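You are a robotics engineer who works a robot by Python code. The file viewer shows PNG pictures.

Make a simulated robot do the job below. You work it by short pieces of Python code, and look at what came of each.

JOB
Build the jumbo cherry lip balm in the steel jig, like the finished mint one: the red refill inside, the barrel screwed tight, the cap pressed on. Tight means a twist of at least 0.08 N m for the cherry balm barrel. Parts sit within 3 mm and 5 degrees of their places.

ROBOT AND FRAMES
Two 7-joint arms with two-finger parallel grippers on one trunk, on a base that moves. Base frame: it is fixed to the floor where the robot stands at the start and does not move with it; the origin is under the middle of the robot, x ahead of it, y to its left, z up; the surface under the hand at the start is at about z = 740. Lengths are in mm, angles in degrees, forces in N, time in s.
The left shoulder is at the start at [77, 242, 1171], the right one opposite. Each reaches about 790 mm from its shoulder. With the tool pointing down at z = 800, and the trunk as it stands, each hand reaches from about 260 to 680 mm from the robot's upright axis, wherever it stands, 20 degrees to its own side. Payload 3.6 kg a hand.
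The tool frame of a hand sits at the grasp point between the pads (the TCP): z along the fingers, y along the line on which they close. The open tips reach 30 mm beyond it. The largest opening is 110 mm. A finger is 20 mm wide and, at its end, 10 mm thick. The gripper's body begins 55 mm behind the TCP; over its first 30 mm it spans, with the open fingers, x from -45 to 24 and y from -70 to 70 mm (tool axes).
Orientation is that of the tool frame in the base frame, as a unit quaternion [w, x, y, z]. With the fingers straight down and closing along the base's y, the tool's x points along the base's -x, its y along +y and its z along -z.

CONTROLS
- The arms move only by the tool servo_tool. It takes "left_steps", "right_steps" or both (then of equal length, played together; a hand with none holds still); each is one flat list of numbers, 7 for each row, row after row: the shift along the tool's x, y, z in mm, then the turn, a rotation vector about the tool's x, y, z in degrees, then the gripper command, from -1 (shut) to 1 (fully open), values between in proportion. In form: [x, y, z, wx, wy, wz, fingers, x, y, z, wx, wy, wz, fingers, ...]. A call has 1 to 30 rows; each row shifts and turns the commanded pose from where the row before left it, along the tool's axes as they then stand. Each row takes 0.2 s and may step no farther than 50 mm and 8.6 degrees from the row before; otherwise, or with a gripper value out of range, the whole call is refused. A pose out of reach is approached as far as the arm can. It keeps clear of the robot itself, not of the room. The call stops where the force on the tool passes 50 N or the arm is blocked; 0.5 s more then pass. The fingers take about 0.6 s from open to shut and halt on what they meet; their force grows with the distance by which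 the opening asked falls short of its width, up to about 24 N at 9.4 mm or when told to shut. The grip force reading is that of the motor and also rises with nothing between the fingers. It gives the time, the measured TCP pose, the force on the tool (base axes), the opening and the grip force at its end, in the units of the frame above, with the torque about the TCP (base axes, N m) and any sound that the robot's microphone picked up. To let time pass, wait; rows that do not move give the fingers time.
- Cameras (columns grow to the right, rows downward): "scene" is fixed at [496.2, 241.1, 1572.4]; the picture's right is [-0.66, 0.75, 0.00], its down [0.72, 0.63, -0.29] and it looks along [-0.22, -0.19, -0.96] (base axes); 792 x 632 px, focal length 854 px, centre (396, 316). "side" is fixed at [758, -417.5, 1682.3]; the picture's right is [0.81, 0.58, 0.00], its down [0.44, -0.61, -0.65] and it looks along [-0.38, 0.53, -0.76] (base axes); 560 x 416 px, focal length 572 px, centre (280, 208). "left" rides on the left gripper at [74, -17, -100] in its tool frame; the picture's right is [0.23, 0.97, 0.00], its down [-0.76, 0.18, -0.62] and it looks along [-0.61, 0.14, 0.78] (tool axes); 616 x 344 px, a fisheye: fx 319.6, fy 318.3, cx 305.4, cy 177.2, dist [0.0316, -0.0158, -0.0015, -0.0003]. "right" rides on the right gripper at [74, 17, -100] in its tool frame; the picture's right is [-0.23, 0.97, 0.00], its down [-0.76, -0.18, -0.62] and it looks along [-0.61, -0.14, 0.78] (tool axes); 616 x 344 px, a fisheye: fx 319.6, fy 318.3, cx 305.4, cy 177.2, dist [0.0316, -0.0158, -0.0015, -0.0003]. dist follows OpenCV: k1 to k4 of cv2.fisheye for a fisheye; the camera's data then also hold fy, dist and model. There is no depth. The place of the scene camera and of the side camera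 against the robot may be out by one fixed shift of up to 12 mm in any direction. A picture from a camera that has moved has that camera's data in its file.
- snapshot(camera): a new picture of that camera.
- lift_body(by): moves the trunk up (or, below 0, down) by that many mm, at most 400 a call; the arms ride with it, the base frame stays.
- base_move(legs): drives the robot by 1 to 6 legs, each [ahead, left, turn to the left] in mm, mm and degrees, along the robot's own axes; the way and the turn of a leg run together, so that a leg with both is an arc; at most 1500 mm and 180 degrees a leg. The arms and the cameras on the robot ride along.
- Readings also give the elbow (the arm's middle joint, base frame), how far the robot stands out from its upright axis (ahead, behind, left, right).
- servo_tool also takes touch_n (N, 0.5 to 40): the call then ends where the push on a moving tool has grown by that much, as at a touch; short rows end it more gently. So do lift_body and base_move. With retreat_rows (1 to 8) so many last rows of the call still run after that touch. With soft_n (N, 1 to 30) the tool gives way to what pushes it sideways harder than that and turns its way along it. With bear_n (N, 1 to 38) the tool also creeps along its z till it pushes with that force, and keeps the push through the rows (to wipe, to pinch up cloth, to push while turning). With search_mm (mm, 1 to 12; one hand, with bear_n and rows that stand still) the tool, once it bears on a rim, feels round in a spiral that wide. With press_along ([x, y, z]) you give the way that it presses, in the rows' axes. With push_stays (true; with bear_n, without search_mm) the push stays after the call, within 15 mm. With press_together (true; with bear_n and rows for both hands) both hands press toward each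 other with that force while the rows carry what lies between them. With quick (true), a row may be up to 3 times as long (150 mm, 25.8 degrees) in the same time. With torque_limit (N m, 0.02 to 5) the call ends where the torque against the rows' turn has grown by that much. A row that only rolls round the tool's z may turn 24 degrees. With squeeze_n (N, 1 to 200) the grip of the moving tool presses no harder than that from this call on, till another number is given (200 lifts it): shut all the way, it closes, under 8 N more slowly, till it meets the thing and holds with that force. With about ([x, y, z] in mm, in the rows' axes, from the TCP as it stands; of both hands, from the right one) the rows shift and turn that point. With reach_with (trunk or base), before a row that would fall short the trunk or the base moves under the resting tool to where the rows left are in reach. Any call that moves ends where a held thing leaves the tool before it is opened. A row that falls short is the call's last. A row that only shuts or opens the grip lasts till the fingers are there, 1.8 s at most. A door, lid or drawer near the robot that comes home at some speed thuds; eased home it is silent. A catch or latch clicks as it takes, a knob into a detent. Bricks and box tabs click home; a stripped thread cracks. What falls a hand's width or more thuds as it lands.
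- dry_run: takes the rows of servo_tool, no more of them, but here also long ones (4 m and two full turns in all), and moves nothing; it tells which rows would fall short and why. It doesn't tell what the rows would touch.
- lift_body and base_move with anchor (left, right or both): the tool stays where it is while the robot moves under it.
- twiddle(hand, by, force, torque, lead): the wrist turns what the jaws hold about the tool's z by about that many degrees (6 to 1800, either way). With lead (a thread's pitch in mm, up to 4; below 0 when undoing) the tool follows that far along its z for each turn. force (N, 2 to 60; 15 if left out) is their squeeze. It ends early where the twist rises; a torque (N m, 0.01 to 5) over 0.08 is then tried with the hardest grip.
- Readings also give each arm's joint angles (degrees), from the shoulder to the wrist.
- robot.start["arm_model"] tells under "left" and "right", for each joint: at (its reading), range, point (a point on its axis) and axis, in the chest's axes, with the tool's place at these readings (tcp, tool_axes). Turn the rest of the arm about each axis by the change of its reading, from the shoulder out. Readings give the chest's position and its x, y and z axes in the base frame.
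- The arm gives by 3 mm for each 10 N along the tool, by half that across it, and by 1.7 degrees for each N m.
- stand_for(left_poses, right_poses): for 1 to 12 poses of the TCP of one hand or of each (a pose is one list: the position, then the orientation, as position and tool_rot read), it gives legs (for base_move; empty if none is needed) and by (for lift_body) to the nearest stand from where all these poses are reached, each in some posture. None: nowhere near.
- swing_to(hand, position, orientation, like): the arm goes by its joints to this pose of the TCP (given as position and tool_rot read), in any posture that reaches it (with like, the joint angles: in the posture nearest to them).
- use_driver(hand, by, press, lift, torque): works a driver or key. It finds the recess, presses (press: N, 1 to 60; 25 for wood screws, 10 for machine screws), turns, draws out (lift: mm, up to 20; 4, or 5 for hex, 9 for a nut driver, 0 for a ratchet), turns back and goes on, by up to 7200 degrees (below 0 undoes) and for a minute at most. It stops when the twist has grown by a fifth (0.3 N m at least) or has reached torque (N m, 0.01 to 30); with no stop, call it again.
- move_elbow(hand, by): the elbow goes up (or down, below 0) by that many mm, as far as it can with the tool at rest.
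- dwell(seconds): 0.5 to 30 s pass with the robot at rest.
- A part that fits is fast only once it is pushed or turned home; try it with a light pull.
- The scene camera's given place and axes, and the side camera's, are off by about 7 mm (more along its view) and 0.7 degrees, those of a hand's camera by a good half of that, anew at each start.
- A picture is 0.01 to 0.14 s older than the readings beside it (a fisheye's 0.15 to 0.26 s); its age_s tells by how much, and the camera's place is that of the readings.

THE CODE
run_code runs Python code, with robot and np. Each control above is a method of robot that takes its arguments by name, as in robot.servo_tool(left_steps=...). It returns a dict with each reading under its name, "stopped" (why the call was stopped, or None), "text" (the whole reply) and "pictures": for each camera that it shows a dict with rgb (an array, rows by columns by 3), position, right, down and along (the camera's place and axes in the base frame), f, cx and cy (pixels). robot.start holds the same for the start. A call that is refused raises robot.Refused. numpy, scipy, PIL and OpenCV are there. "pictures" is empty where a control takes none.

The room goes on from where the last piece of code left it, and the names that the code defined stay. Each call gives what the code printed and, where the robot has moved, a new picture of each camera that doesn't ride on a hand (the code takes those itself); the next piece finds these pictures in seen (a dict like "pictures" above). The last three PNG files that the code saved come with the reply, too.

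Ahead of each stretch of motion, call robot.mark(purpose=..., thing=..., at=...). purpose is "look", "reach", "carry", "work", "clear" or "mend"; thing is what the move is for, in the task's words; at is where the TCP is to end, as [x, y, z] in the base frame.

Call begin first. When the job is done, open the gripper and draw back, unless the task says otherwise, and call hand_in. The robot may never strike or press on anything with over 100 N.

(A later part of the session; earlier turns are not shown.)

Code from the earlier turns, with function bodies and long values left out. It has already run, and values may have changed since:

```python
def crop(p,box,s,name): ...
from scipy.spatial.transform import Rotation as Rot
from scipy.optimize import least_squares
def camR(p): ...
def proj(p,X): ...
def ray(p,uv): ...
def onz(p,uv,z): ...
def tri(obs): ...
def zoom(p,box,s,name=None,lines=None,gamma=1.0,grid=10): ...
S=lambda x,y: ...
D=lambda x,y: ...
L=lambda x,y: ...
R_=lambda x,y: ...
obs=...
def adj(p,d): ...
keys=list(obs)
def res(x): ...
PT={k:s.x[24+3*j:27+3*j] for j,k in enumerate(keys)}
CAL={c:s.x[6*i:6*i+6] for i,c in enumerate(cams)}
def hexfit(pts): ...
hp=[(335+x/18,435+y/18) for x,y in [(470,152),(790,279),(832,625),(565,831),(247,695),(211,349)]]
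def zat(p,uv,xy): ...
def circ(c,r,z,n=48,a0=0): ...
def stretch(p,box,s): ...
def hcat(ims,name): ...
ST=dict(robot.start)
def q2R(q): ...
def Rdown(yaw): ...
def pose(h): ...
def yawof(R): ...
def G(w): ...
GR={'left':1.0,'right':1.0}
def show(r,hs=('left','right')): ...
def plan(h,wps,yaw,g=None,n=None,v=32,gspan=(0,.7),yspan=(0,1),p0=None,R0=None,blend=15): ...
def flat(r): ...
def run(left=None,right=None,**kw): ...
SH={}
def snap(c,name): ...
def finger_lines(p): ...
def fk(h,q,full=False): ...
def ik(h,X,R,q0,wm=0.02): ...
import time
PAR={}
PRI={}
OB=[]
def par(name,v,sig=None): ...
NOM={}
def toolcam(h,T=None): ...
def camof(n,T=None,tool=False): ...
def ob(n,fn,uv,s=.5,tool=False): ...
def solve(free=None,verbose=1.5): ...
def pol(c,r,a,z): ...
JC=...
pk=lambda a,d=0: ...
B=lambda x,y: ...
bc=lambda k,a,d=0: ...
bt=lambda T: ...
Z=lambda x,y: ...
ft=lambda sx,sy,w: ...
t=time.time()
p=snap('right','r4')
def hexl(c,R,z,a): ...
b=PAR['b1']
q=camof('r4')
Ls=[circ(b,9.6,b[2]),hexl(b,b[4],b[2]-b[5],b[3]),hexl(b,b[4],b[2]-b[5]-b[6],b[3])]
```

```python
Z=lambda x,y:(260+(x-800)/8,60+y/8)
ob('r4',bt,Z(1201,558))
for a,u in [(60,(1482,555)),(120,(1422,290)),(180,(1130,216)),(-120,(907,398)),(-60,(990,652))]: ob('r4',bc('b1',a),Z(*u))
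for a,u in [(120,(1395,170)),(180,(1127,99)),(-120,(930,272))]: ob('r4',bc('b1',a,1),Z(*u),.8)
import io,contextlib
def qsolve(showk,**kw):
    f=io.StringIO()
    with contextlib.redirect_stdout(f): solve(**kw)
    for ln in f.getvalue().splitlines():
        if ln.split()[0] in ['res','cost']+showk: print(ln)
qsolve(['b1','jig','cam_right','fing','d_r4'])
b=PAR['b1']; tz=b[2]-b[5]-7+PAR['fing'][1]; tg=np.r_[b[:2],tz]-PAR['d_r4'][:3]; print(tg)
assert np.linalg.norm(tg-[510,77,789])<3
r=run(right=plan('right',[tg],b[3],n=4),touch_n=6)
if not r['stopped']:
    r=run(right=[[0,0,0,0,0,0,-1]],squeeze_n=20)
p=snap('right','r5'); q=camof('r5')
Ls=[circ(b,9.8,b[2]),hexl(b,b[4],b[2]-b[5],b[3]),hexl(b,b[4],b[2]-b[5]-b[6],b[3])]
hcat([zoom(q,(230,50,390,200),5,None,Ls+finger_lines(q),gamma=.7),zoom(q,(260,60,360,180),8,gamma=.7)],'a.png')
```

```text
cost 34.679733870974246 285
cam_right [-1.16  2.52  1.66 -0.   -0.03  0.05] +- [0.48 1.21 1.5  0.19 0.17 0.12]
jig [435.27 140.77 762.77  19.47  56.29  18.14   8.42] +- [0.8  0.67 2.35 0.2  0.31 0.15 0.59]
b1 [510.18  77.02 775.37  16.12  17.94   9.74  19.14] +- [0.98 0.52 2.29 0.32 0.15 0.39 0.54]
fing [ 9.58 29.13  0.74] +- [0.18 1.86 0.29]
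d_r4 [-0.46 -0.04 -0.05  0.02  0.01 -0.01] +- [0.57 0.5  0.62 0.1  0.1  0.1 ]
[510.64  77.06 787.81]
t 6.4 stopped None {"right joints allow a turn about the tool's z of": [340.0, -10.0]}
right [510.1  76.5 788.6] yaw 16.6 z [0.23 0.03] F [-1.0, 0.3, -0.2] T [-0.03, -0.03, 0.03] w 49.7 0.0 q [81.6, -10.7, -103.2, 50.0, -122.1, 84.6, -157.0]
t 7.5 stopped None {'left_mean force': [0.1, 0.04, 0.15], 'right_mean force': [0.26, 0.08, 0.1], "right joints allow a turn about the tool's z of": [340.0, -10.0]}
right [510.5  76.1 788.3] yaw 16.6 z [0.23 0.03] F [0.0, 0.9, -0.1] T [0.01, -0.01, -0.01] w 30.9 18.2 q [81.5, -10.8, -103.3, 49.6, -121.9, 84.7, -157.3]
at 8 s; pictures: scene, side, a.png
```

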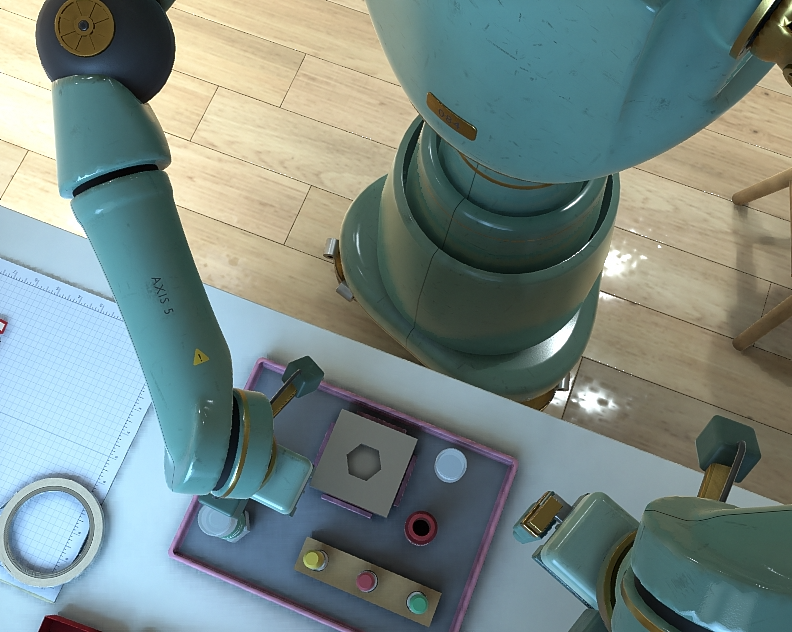

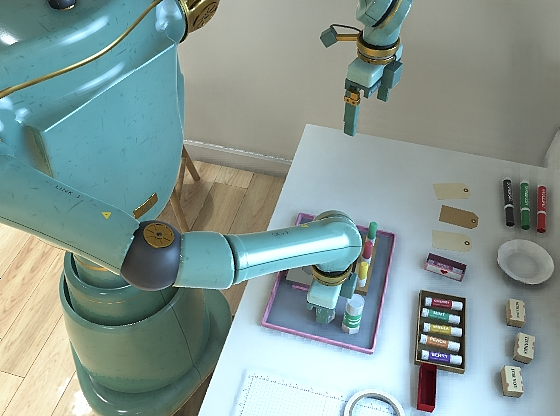

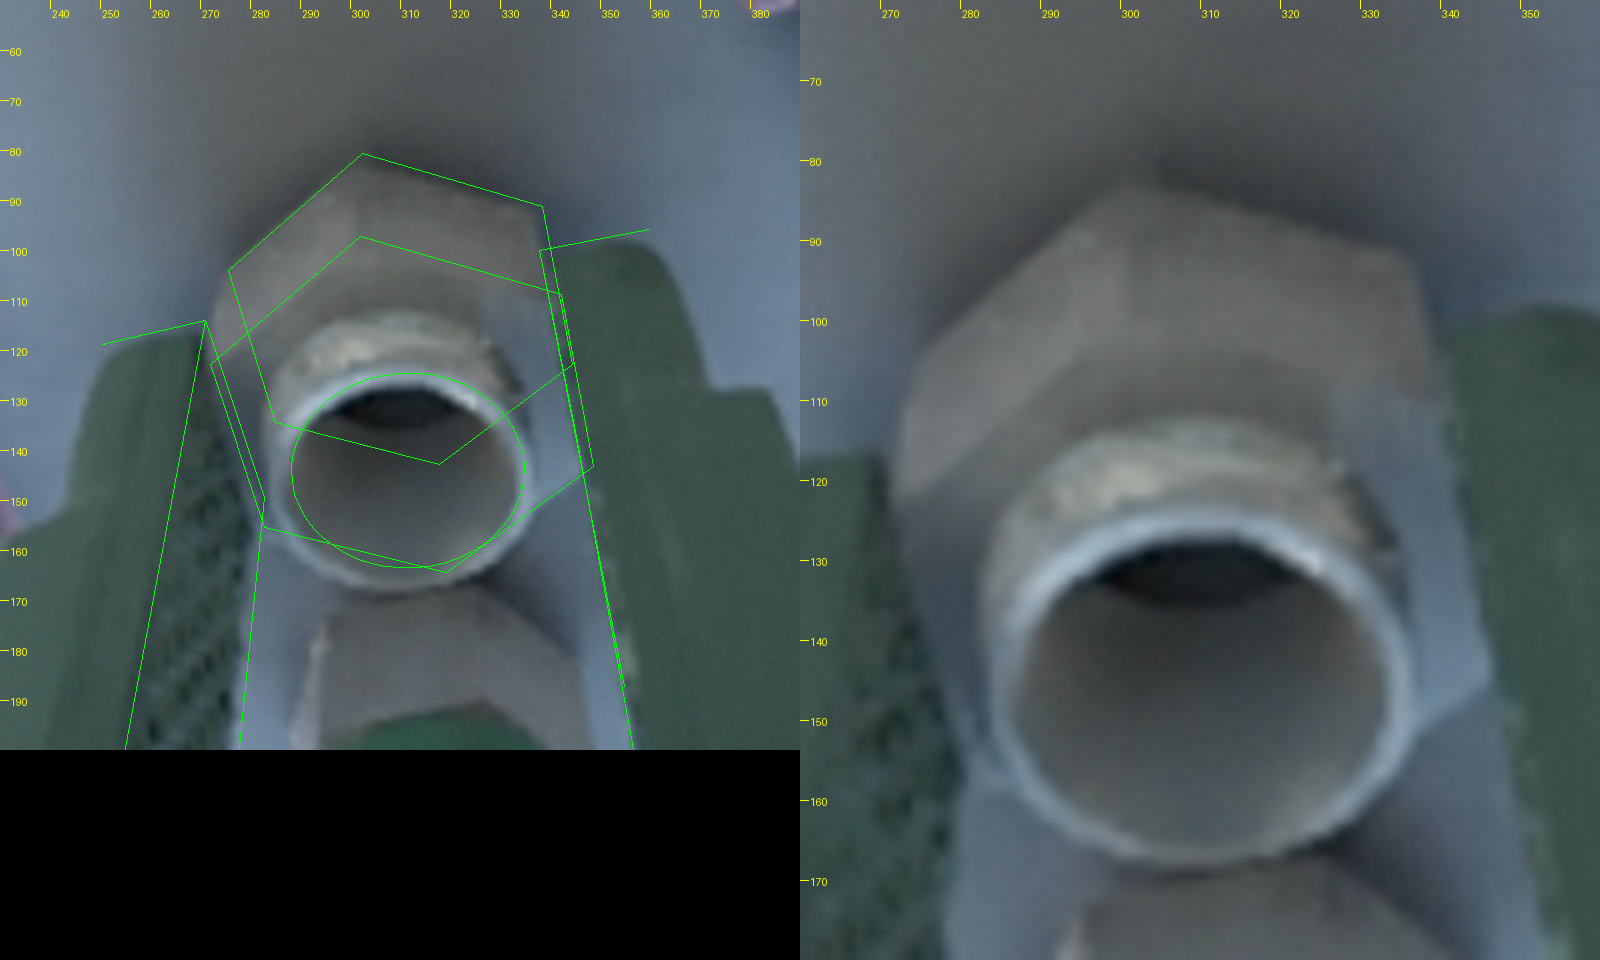

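```python
J=PAR['jig']
rows=plan('right',[[510.5,76.3,828],[J[0]-.5,J[1],828],[J[0]-.5,J[1],811]],J[3]-30,blend=18,v=20,yspan=(.15,.9))
dr=robot.dry_run(right_steps=flat(rows))['text']; print(dr)
assert 'every row' in dr
robot.mark(purpose='carry',thing='hex base of the cherry lip balm',at=[435,141,796])
r=run(right=rows)
p=snap('right','r6'); q=camof('r6'); snap('side','d6'); snap('left','l6')
def jigl(): 
    J=PAR['jig']; return [hexl(J,J[5],J[2],J[3]-30)]+[np.linspace(JC['jig'+a](PAR),JC['jig'+b](PAR),10) for a,b in('AB','BC','CD','DA')]
hcat([zoom(q,(190,20,430,220),4,None,jigl(),gamma=.7),zoom(q,(260,60,360,180),8,gamma=.7)],'a.png')
hcat([zoom(camof('l6'),(90,0,190,80),8,None,jigl(),gamma=.7),zoom(camof('d6'),(270,230,350,310),8,None,jigl(),gamma=.7)],'b.png')
```

```text
every row is in reach
t 10.2 stopped None {"right joints allow a turn about the tool's z of": [300.0, -60.0]}
right [433.9 141.9 811.8] yaw -10.4 z [-0.35 -0.08] F [0.2, 0.9, 0.5] T [0.03, 0.0, -0.01] w 30.4 18.7 q [80.5, -16.4, -100.3, 59.0, -130.3, 91.9, -118.4]
at 10 s; pictures: scene, side, a.png, b.png
```

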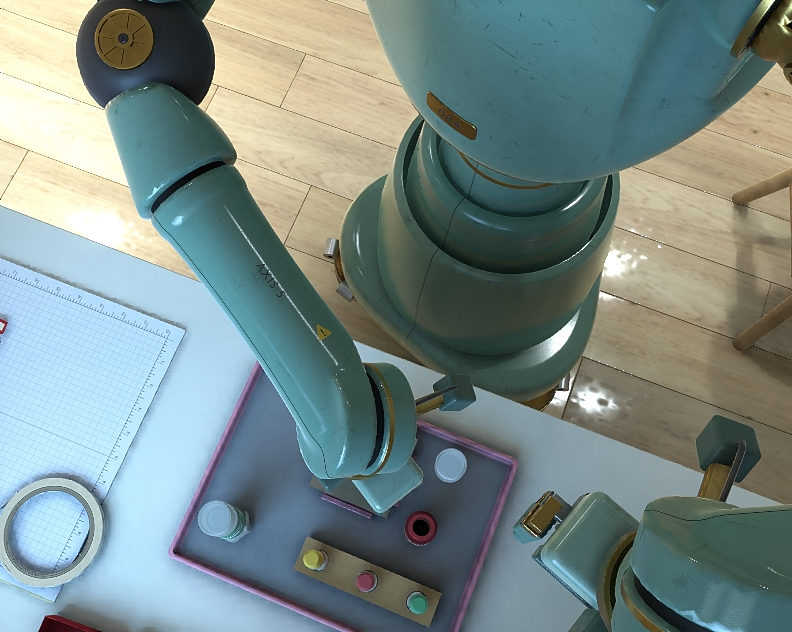

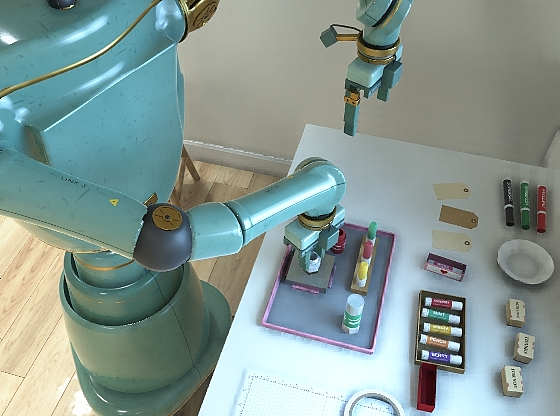

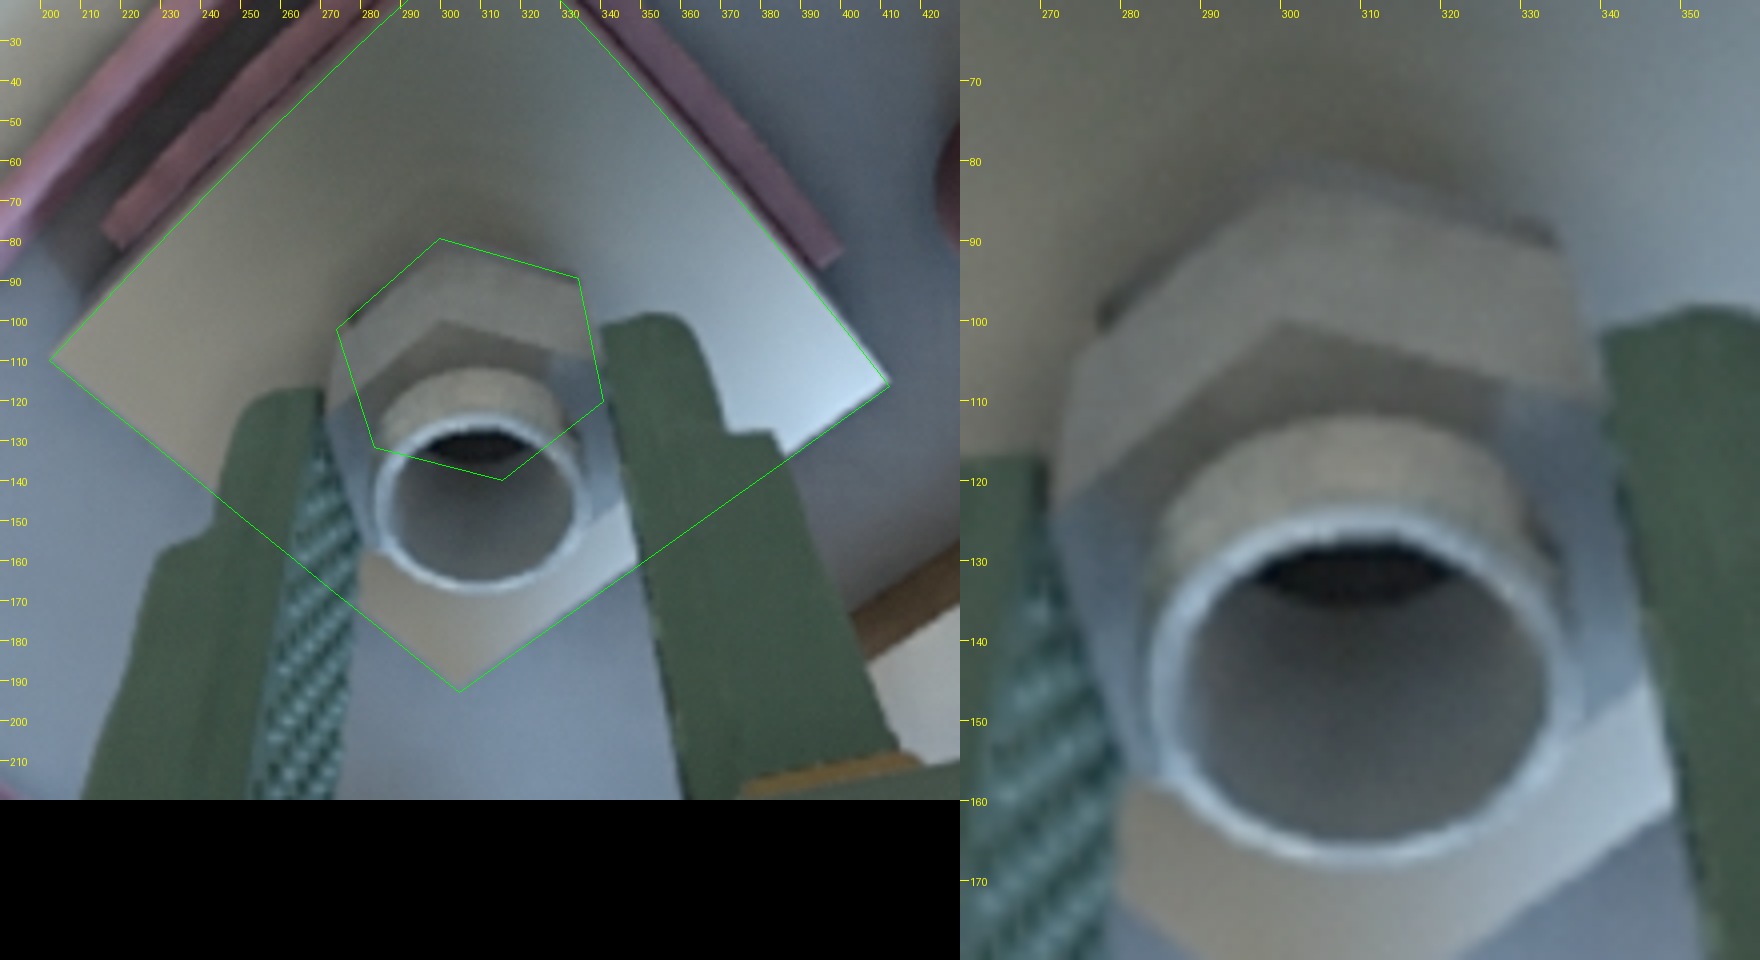

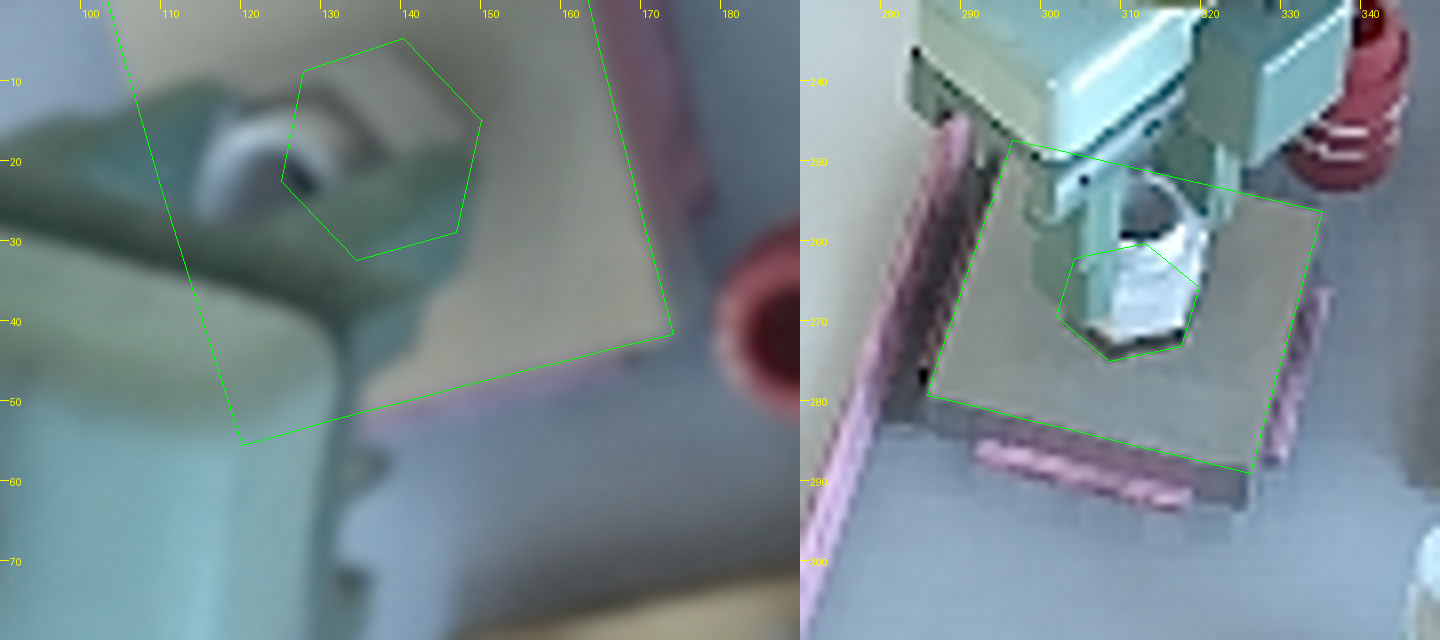

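```python
Y=lambda x,y:(190+x/4,20+y/4); Z=lambda x,y:(260+(x-960)/8,60+y/8)
ob('r6',JC['jigA'],Y(47,358)); ob('r6',JC['jigC'],Y(892,381)); ob('r6',JC['jigD'],Y(459,688))
par('bh',[0,0,13,0],[3,.25,3,.5])  # held base in the tool frame
bh=lambda a,d=0:(lambda T:pol(T['bh'],T['b1'][4],T['bh'][3]+a,T['bh'][2]+T['b1'][5]+d*T['b1'][6]))
ob('r6',lambda T:T['bh'][:3],Z(1365,691),.5,True)
for a,d,u in [(0,0,(1285,321)),(60,0,(1609,400)),(-60,0,(1050,519)),(120,0,(1650,675)),(0,1,(1290,187)),(60,1,(1570,256)),(-60,1,(1076,358))]: ob('r6',bh(a,d),Z(*u),.8,True)
qsolve(['b1','jig','cam_right','cam_left','fing','d_r6','bh'])
q=camof('r6'); bb=q['tcp']+q['R'].apply(PAR['bh'][:3]+[0,0,PAR['b1'][5]+PAR['b1'][6]]); print(bb,PAR['jig'][:3]-bb,yawof(q['R'])-PAR['bh'][3],PAR['jig'][3]-30)
```

```text
cost 39.7393971911702 317
cam_left [ 0.71  0.48  2.22 -0.06  0.12  0.02] +- [1.68 1.78 1.96 0.26 0.25 0.2 ]
cam_right [-1.42  2.56  1.55 -0.04  0.06  0.07] +- [0.44 1.07 1.29 0.18 0.16 0.11]
jig [435.11 140.89 763.04  19.57  56.36  18.16   8.41] +- [0.67 0.48 1.8  0.18 0.26 0.13 0.59]
b1 [510.13  77.16 775.61  16.15  17.92   9.78  19.44] +- [0.79 0.45 1.81 0.31 0.12 0.32 0.45]
fing [ 9.58 28.89  0.7 ] +- [0.18 1.65 0.27]
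d_r6 [ 0.46 -0.11 -0.02  0.   -0.02 -0.02] +- [0.49 0.52 0.57 0.1  0.1  0.09]
bh [-1.16  0.08 13.83  0.03] +- [0.73 0.17 1.76 0.38]
[435.27 141.59 768.73] [-0.16 -0.7  -5.7 ] -10.489625462653276 -10.43404514510145
at 10 s; pictures: none, as the robot has not moved
```

```python
p0,R0=pose('right'); d=np.array([-.15,-.7,0])
r=run(right=plan('right',[p0+d+[0,0,-3],p0+d+[0,0,-16]],-10.4,n=8,blend=1),touch_n=4)
p=snap('right','r7'); q=camof('r7')
hcat([zoom(q,(190,20,430,220),4,None,jigl(),gamma=.7),zoom(q,(260,60,360,180),8,gamma=.7)],'a.png')
```

```text
t 12.4 stopped stopped in row 8 (right hand): the force on the tool changed by as much as was asked; the commanded pose now lies on the row's line, as far along as the tool got {"right joints allow a turn about the tool's z of": [300.0, -60.0], 'stopped in row 8 (right hand)': "the force on the tool changed by as much as was asked; the commanded pose now lies on the row's line, as far along as the tool got"}
right [433.9 140.2 796.2] yaw -10.7 z [0.01 0.11] F [-0.3, -0.6, -0.2] T [-0.02, -0.03, 0.0] w 30.4 18.6 q [78.7, -16.7, -101.0, 57.4, -130.7, 90.0, -118.1]
at 12 s; pictures: scene, side, a.png
```

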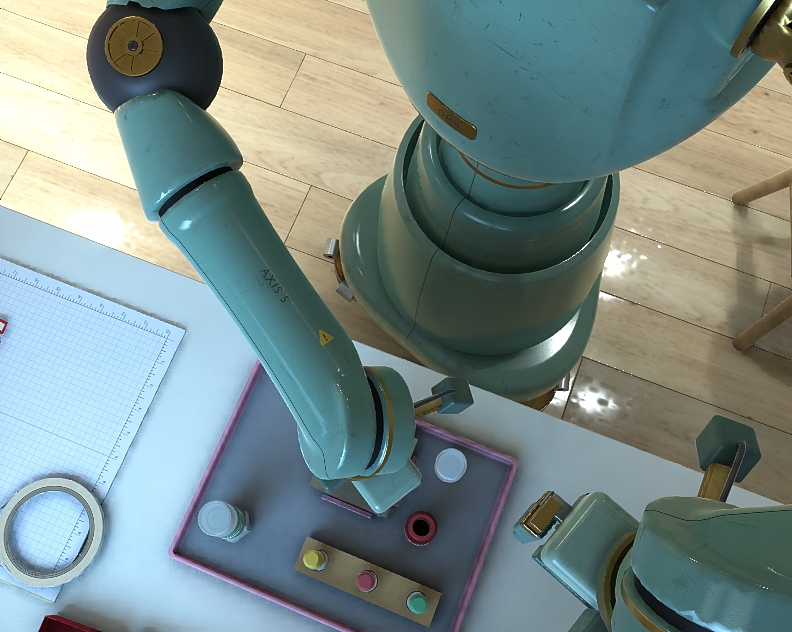

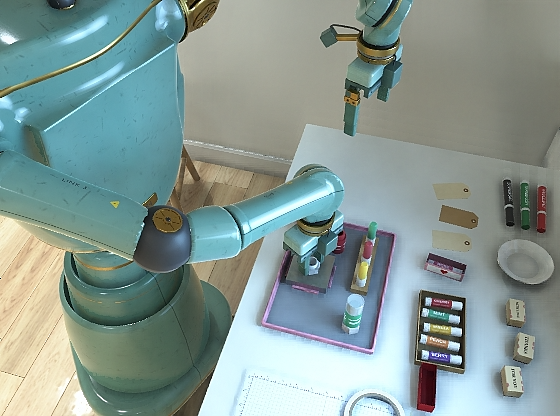

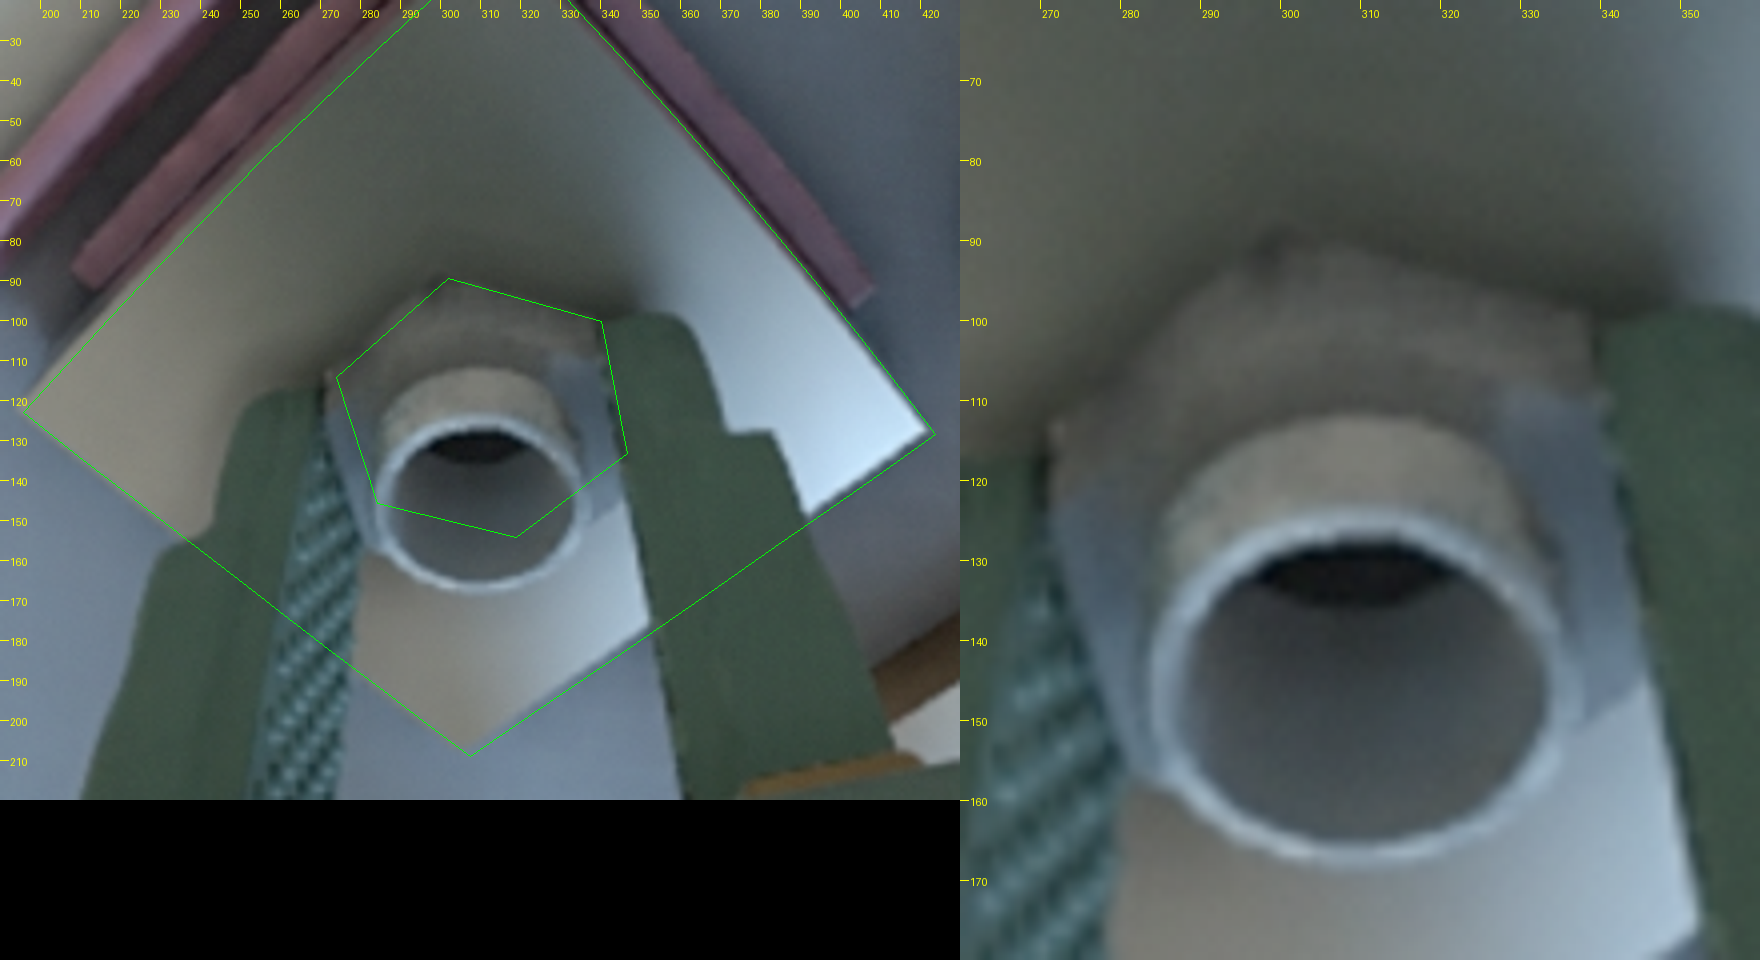

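```python
def virt(h,X,yaw):
    SH['v']=dict(SH[h+'0'],tcp=np.array(X,float),R=Rdown(yaw)); return camof('v')
park=[420,-90,930]
print(proj(virt('right',park,25),[[435,141,763],[435,141,785],[435,141,845],[382,205,772],[446,222,797]]))
rows=plan('right',[[433.9,140.2,865],park],25,blend=30,v=36,yspan=(.2,1)); rows[:,6]=G(48)
dr=robot.dry_run(right_steps=flat(rows))['text']; print(dr); assert 'every row' in dr
robot.mark(purpose='clear',thing='hex base of the cherry lip balm',at=park)
r=run(right=np.vstack([[0,0,0,0,0,0,G(48)],rows]))
snap('right','r8'); snap('scene','s8'); snap('side','d8'); snap('left','l8')
hcat([zoom(camof('s8'),(320,420,410,510),8,None,jigl(),gamma=.7),zoom(camof('r8'),(400,40,616,240),4,None,None,gamma=.7)],'a.png')
q0=np.array(ST['left_joint angles'])
for X,yw in (([513.6,216.3,930],0),([513.6,216.3,900],0)):
    q1,e=ik('left',np.array(X),Rdown(yw),np.array([80,40,-95,95,105,-90,70]));print(q1,e)
    for t in np.linspace(0,1,6):
        x,R=fk('left',q0+(q1-q0)*t); print(x,R.as_matrix()[:,2])
```

```text
[[514.62 120.4 ]
 [524.87 130.95]
 [556.48 165.88]
 [576.18  99.36]
 [569.63 160.84]]
every row is in reach
t 15.6 stopped None {"right joints allow a turn about the tool's z of": [350.0, -30.0]}
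right [419.3 -91.6 930. ] yaw 25.0 z [0.37 0.43] F [0.1, -0.3, 0.5] T [0.0, 0.0, -0.03] w 47.7 0.0 q [100.8, 29.5, -101.6, 114.1, -121.9, 94.8, -148.8]
[  95.86   42.99  -94.86   97.3   117.61 -100.22   85.49] 0.005181585268869247
[ 410.77  337.02 1030.26] [-0.  0. -1.]
[ 396.45  429.23 1017.67] [ 0.08 -0.1  -0.99]
[394.99 433.76 960.67] [ 0.08 -0.26 -0.96]
[426.89 365.3  912.53] [ 0.02 -0.37 -0.93]
[469.74 274.47 903.15] [-0.06 -0.3  -0.95]
[513.6 216.3 930. ] [ 0. -0. -1.]
[ 91.82  42.45 -94.64  96.03 113.18 -97.29  83.91] 0.004062817582375157
[ 410.77  337.02 1030.26] [-0.  0. -1.]
[ 397.42  431.54 1013.43] [ 0.08 -0.09 -0.99]
[394.73 438.52 951.  ] [ 0.08 -0.25 -0.97]
[424.99 370.62 895.65] [ 0.01 -0.35 -0.94]
[467.82 278.   879.04] [-0.06 -0.29 -0.96]
[513.6 216.3 900. ] [ 0. -0. -1.]
at 16 s; pictures: scene, side, a.png
```

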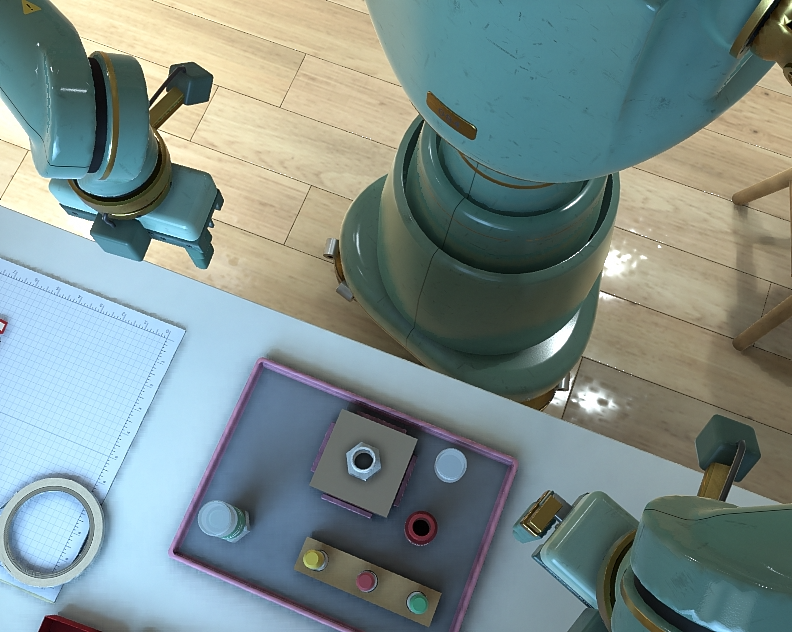

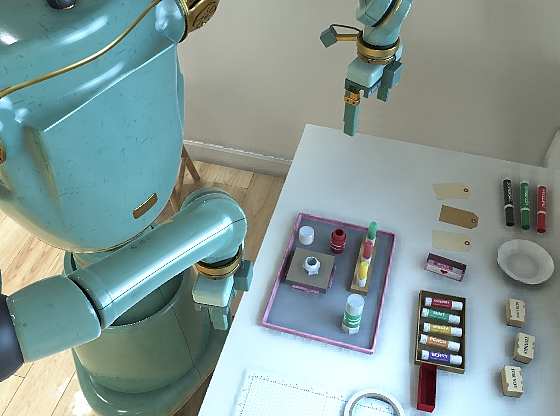

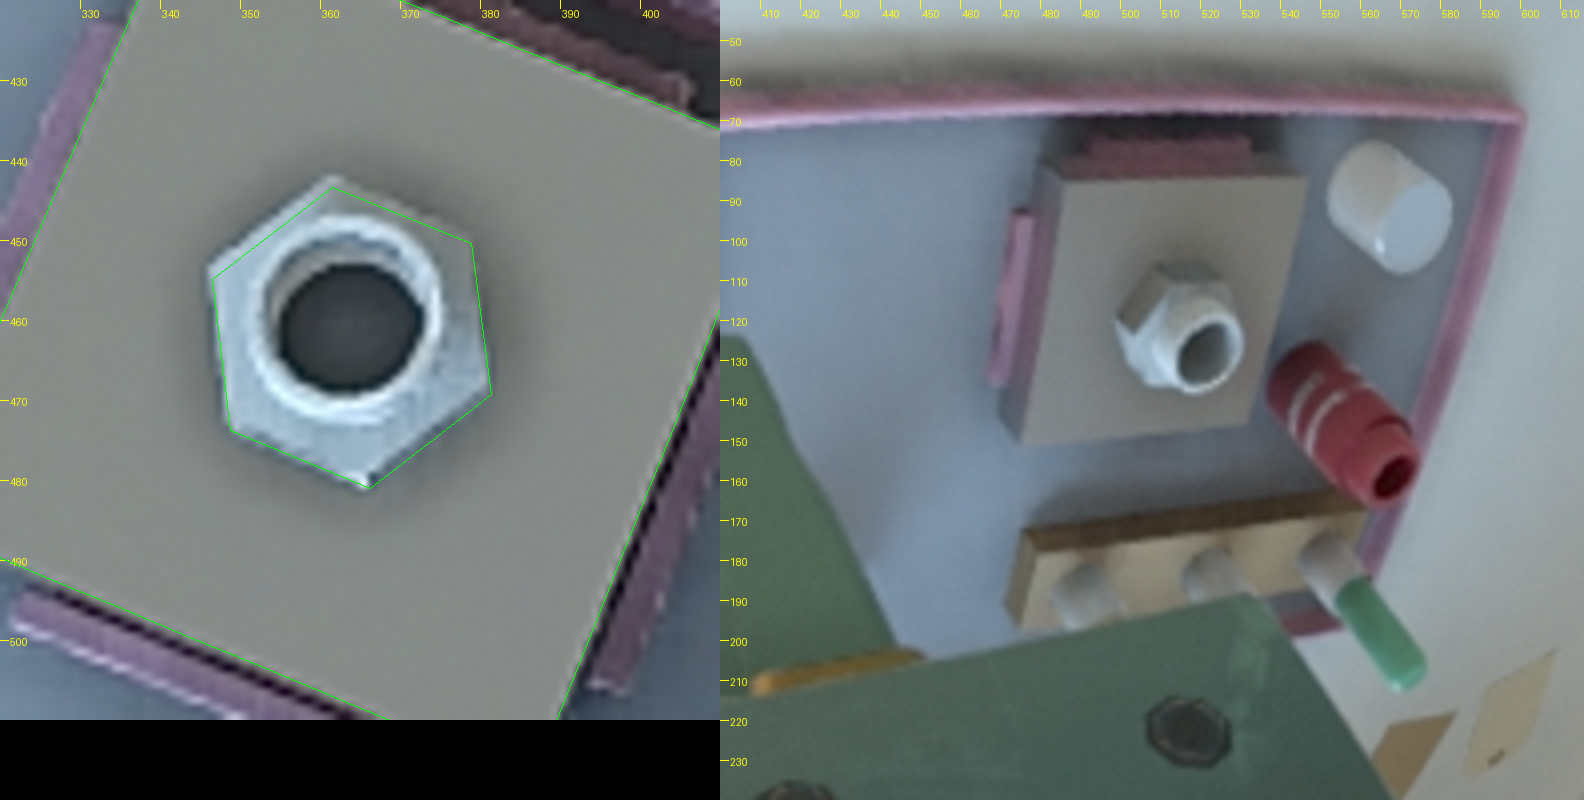

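```python
robot.mark(purpose='reach',thing='red refill',at=[513.6,216.3,826])
r=robot.swing_to(hand='left',position=[508,222,945],orientation=[0,0,1,0],like=[92,44,-88,98,118,-106,85]); show(r,['left'])
snap('left','l9')
rows=plan('left',[[513.6,216.3,826],[513.6,216.3,880],[435,141,880],[435,141,815],[446,222,795],[382,205,785]],0,v=48)
print(robot.dry_run(left_steps=flat(rows))['text'])
if not r['stopped'] and np.linalg.norm(pose('left')[0]-[508,222,945])<10:
    r=run(left=plan('left',[[513.6,216.3,890],[513.6,216.3,864]],0,G(36),v=22,gspan=(0,.6)))
snap('left','l10'); snap('scene','s10')
def marks(): return jigl()+[circ(np.r_[PAR[k]],5.5,PAR['zref'][0]) for k in('ytop','rtop','gtop')]+[circ(PAR['barreltop'],8,PAR['barreltop'][2])]
zoom(camof('l9'),(0,0,500,260),3,'a.png',marks(),gamma=.7,grid=20)
zoom(camof('l10'),(0,0,500,260),3,'b.png',marks()+finger_lines(camof('l10')),gamma=.7,grid=20)
```

```text
t 19.3 stopped None {}
left [507.9 221.7 945.6] yaw 0.0 z [0.23 0.11] F [1.0, 0.5, 0.3] T [0.02, 0.01, 0.0] w 110.0 0.0 q [94.0, 44.7, -89.4, 99.5, 119.2, -106.1, 88.6]
every row is in reach
t 21.4 stopped None {"left joints allow a turn about the tool's z of": [260.0, -90.0]}
left [513.4 216.6 862.9] yaw 0.0 z [-0.23 -0.11] F [0.8, 0.7, 0.0] T [0.05, 0.02, 0.01] w 35.4 0.0 q [84.0, 41.5, -89.8, 93.8, 107.8, -97.3, 82.9]
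at 21 s; pictures: scene, side, a.png, b.png
```

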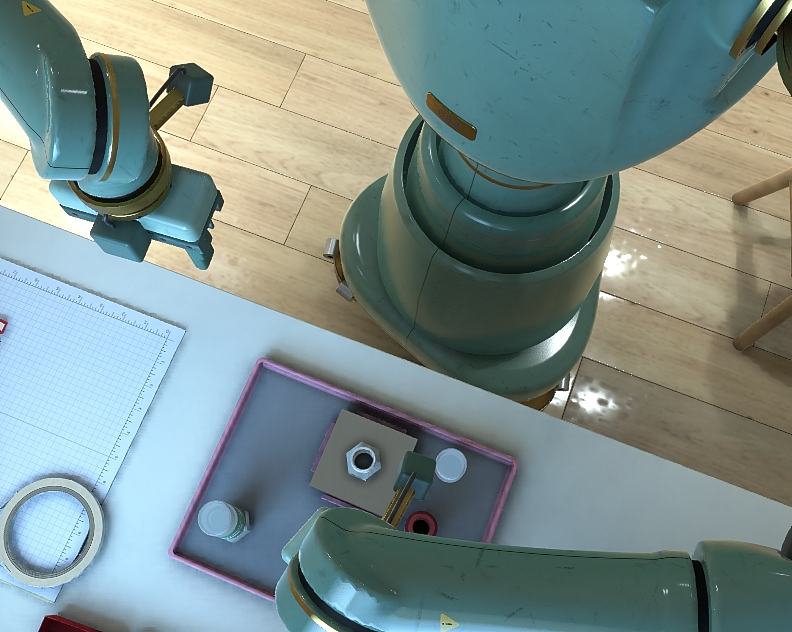

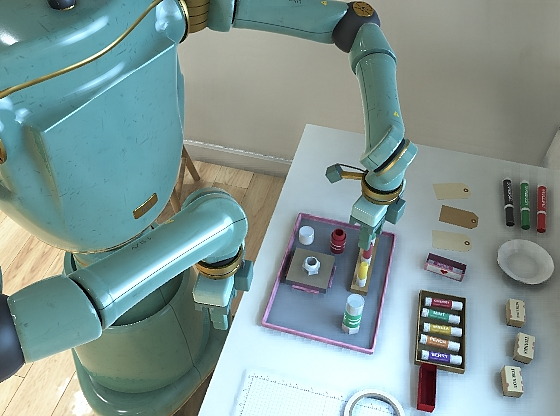

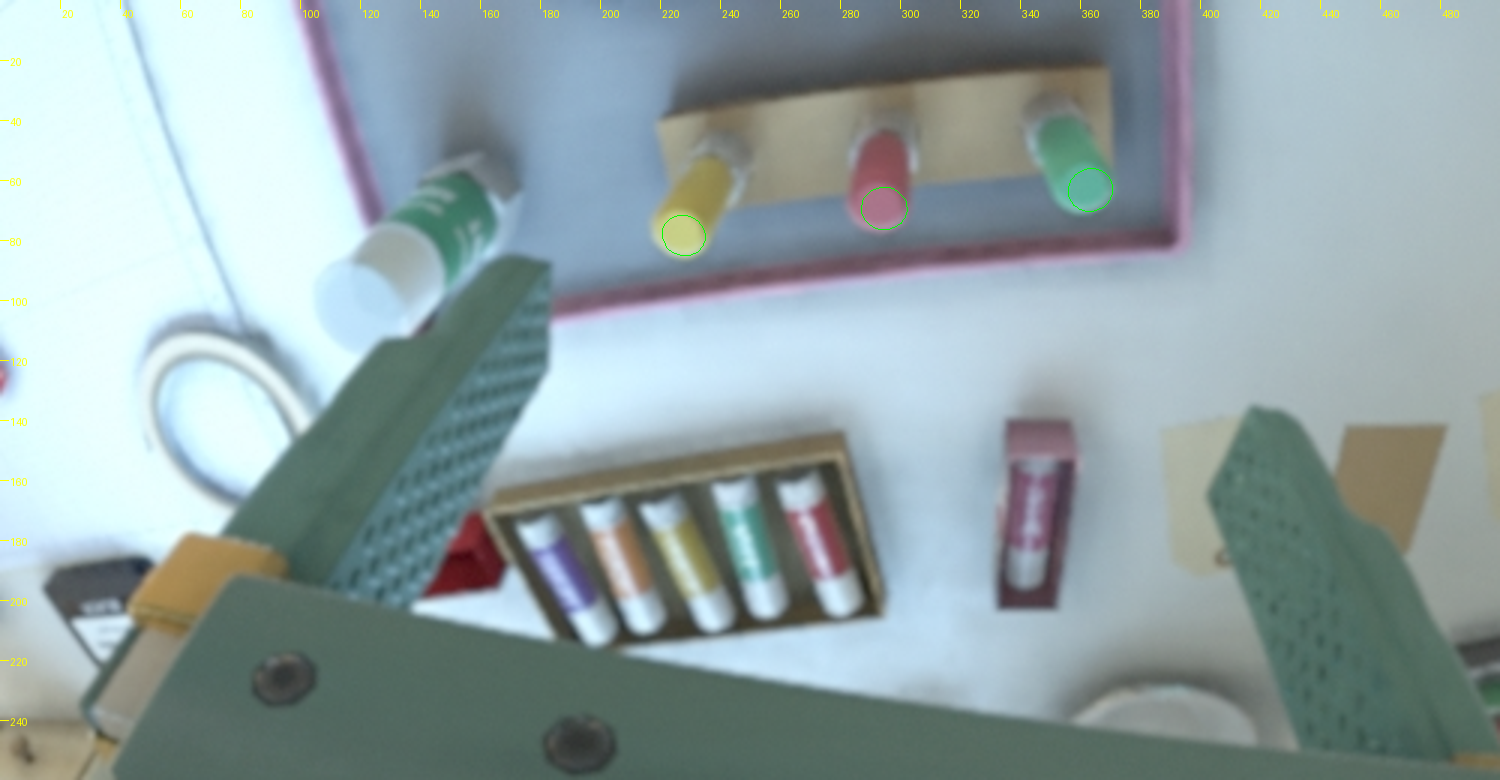

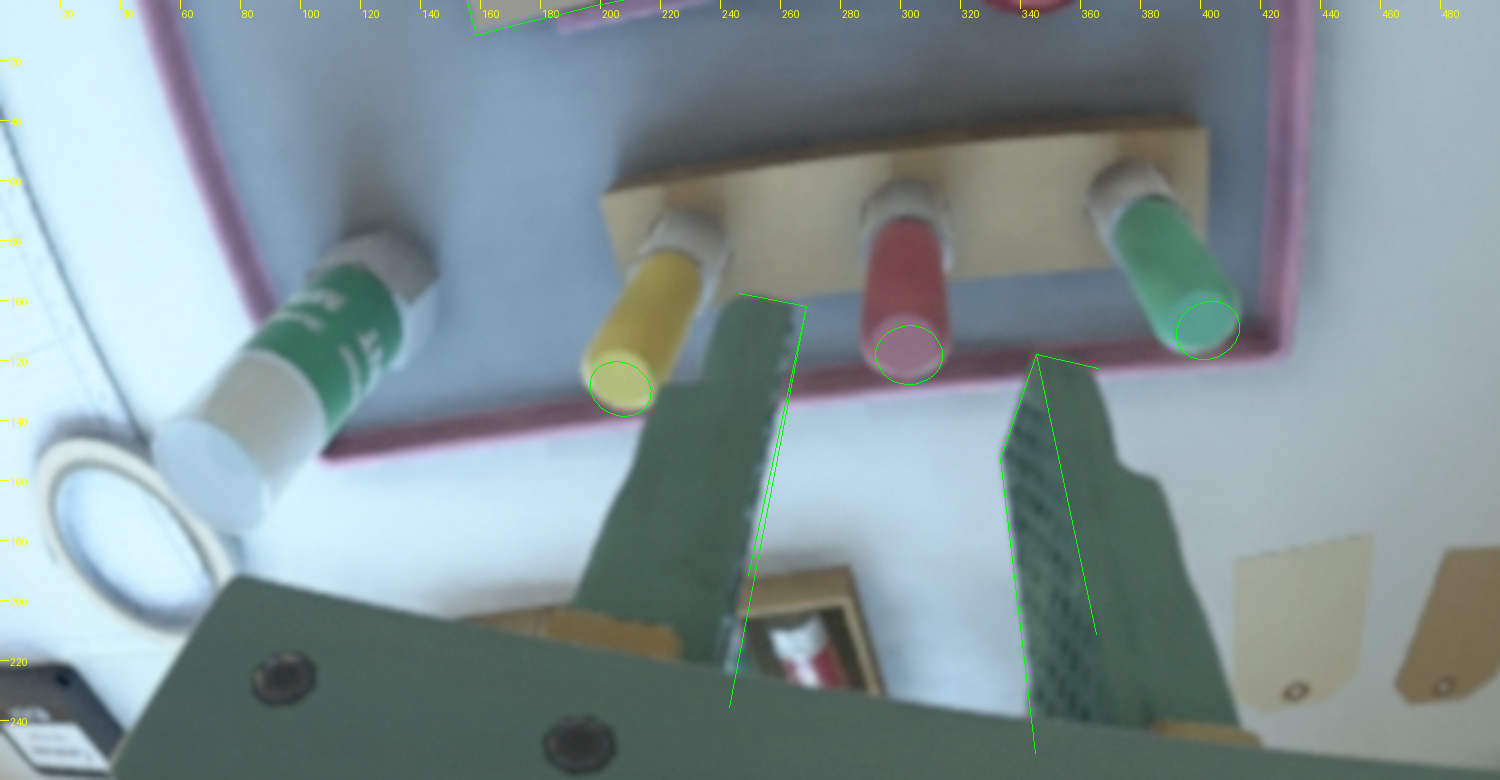

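```python
zoom(SH['l10'],(180,30,430,165),7,'a.png',gamma=.8)
zoom(SH['l9'],(160,10,440,175),6,'b.png',gamma=.8)
```

```text
at 21 s; pictures: a.png, b.png
```

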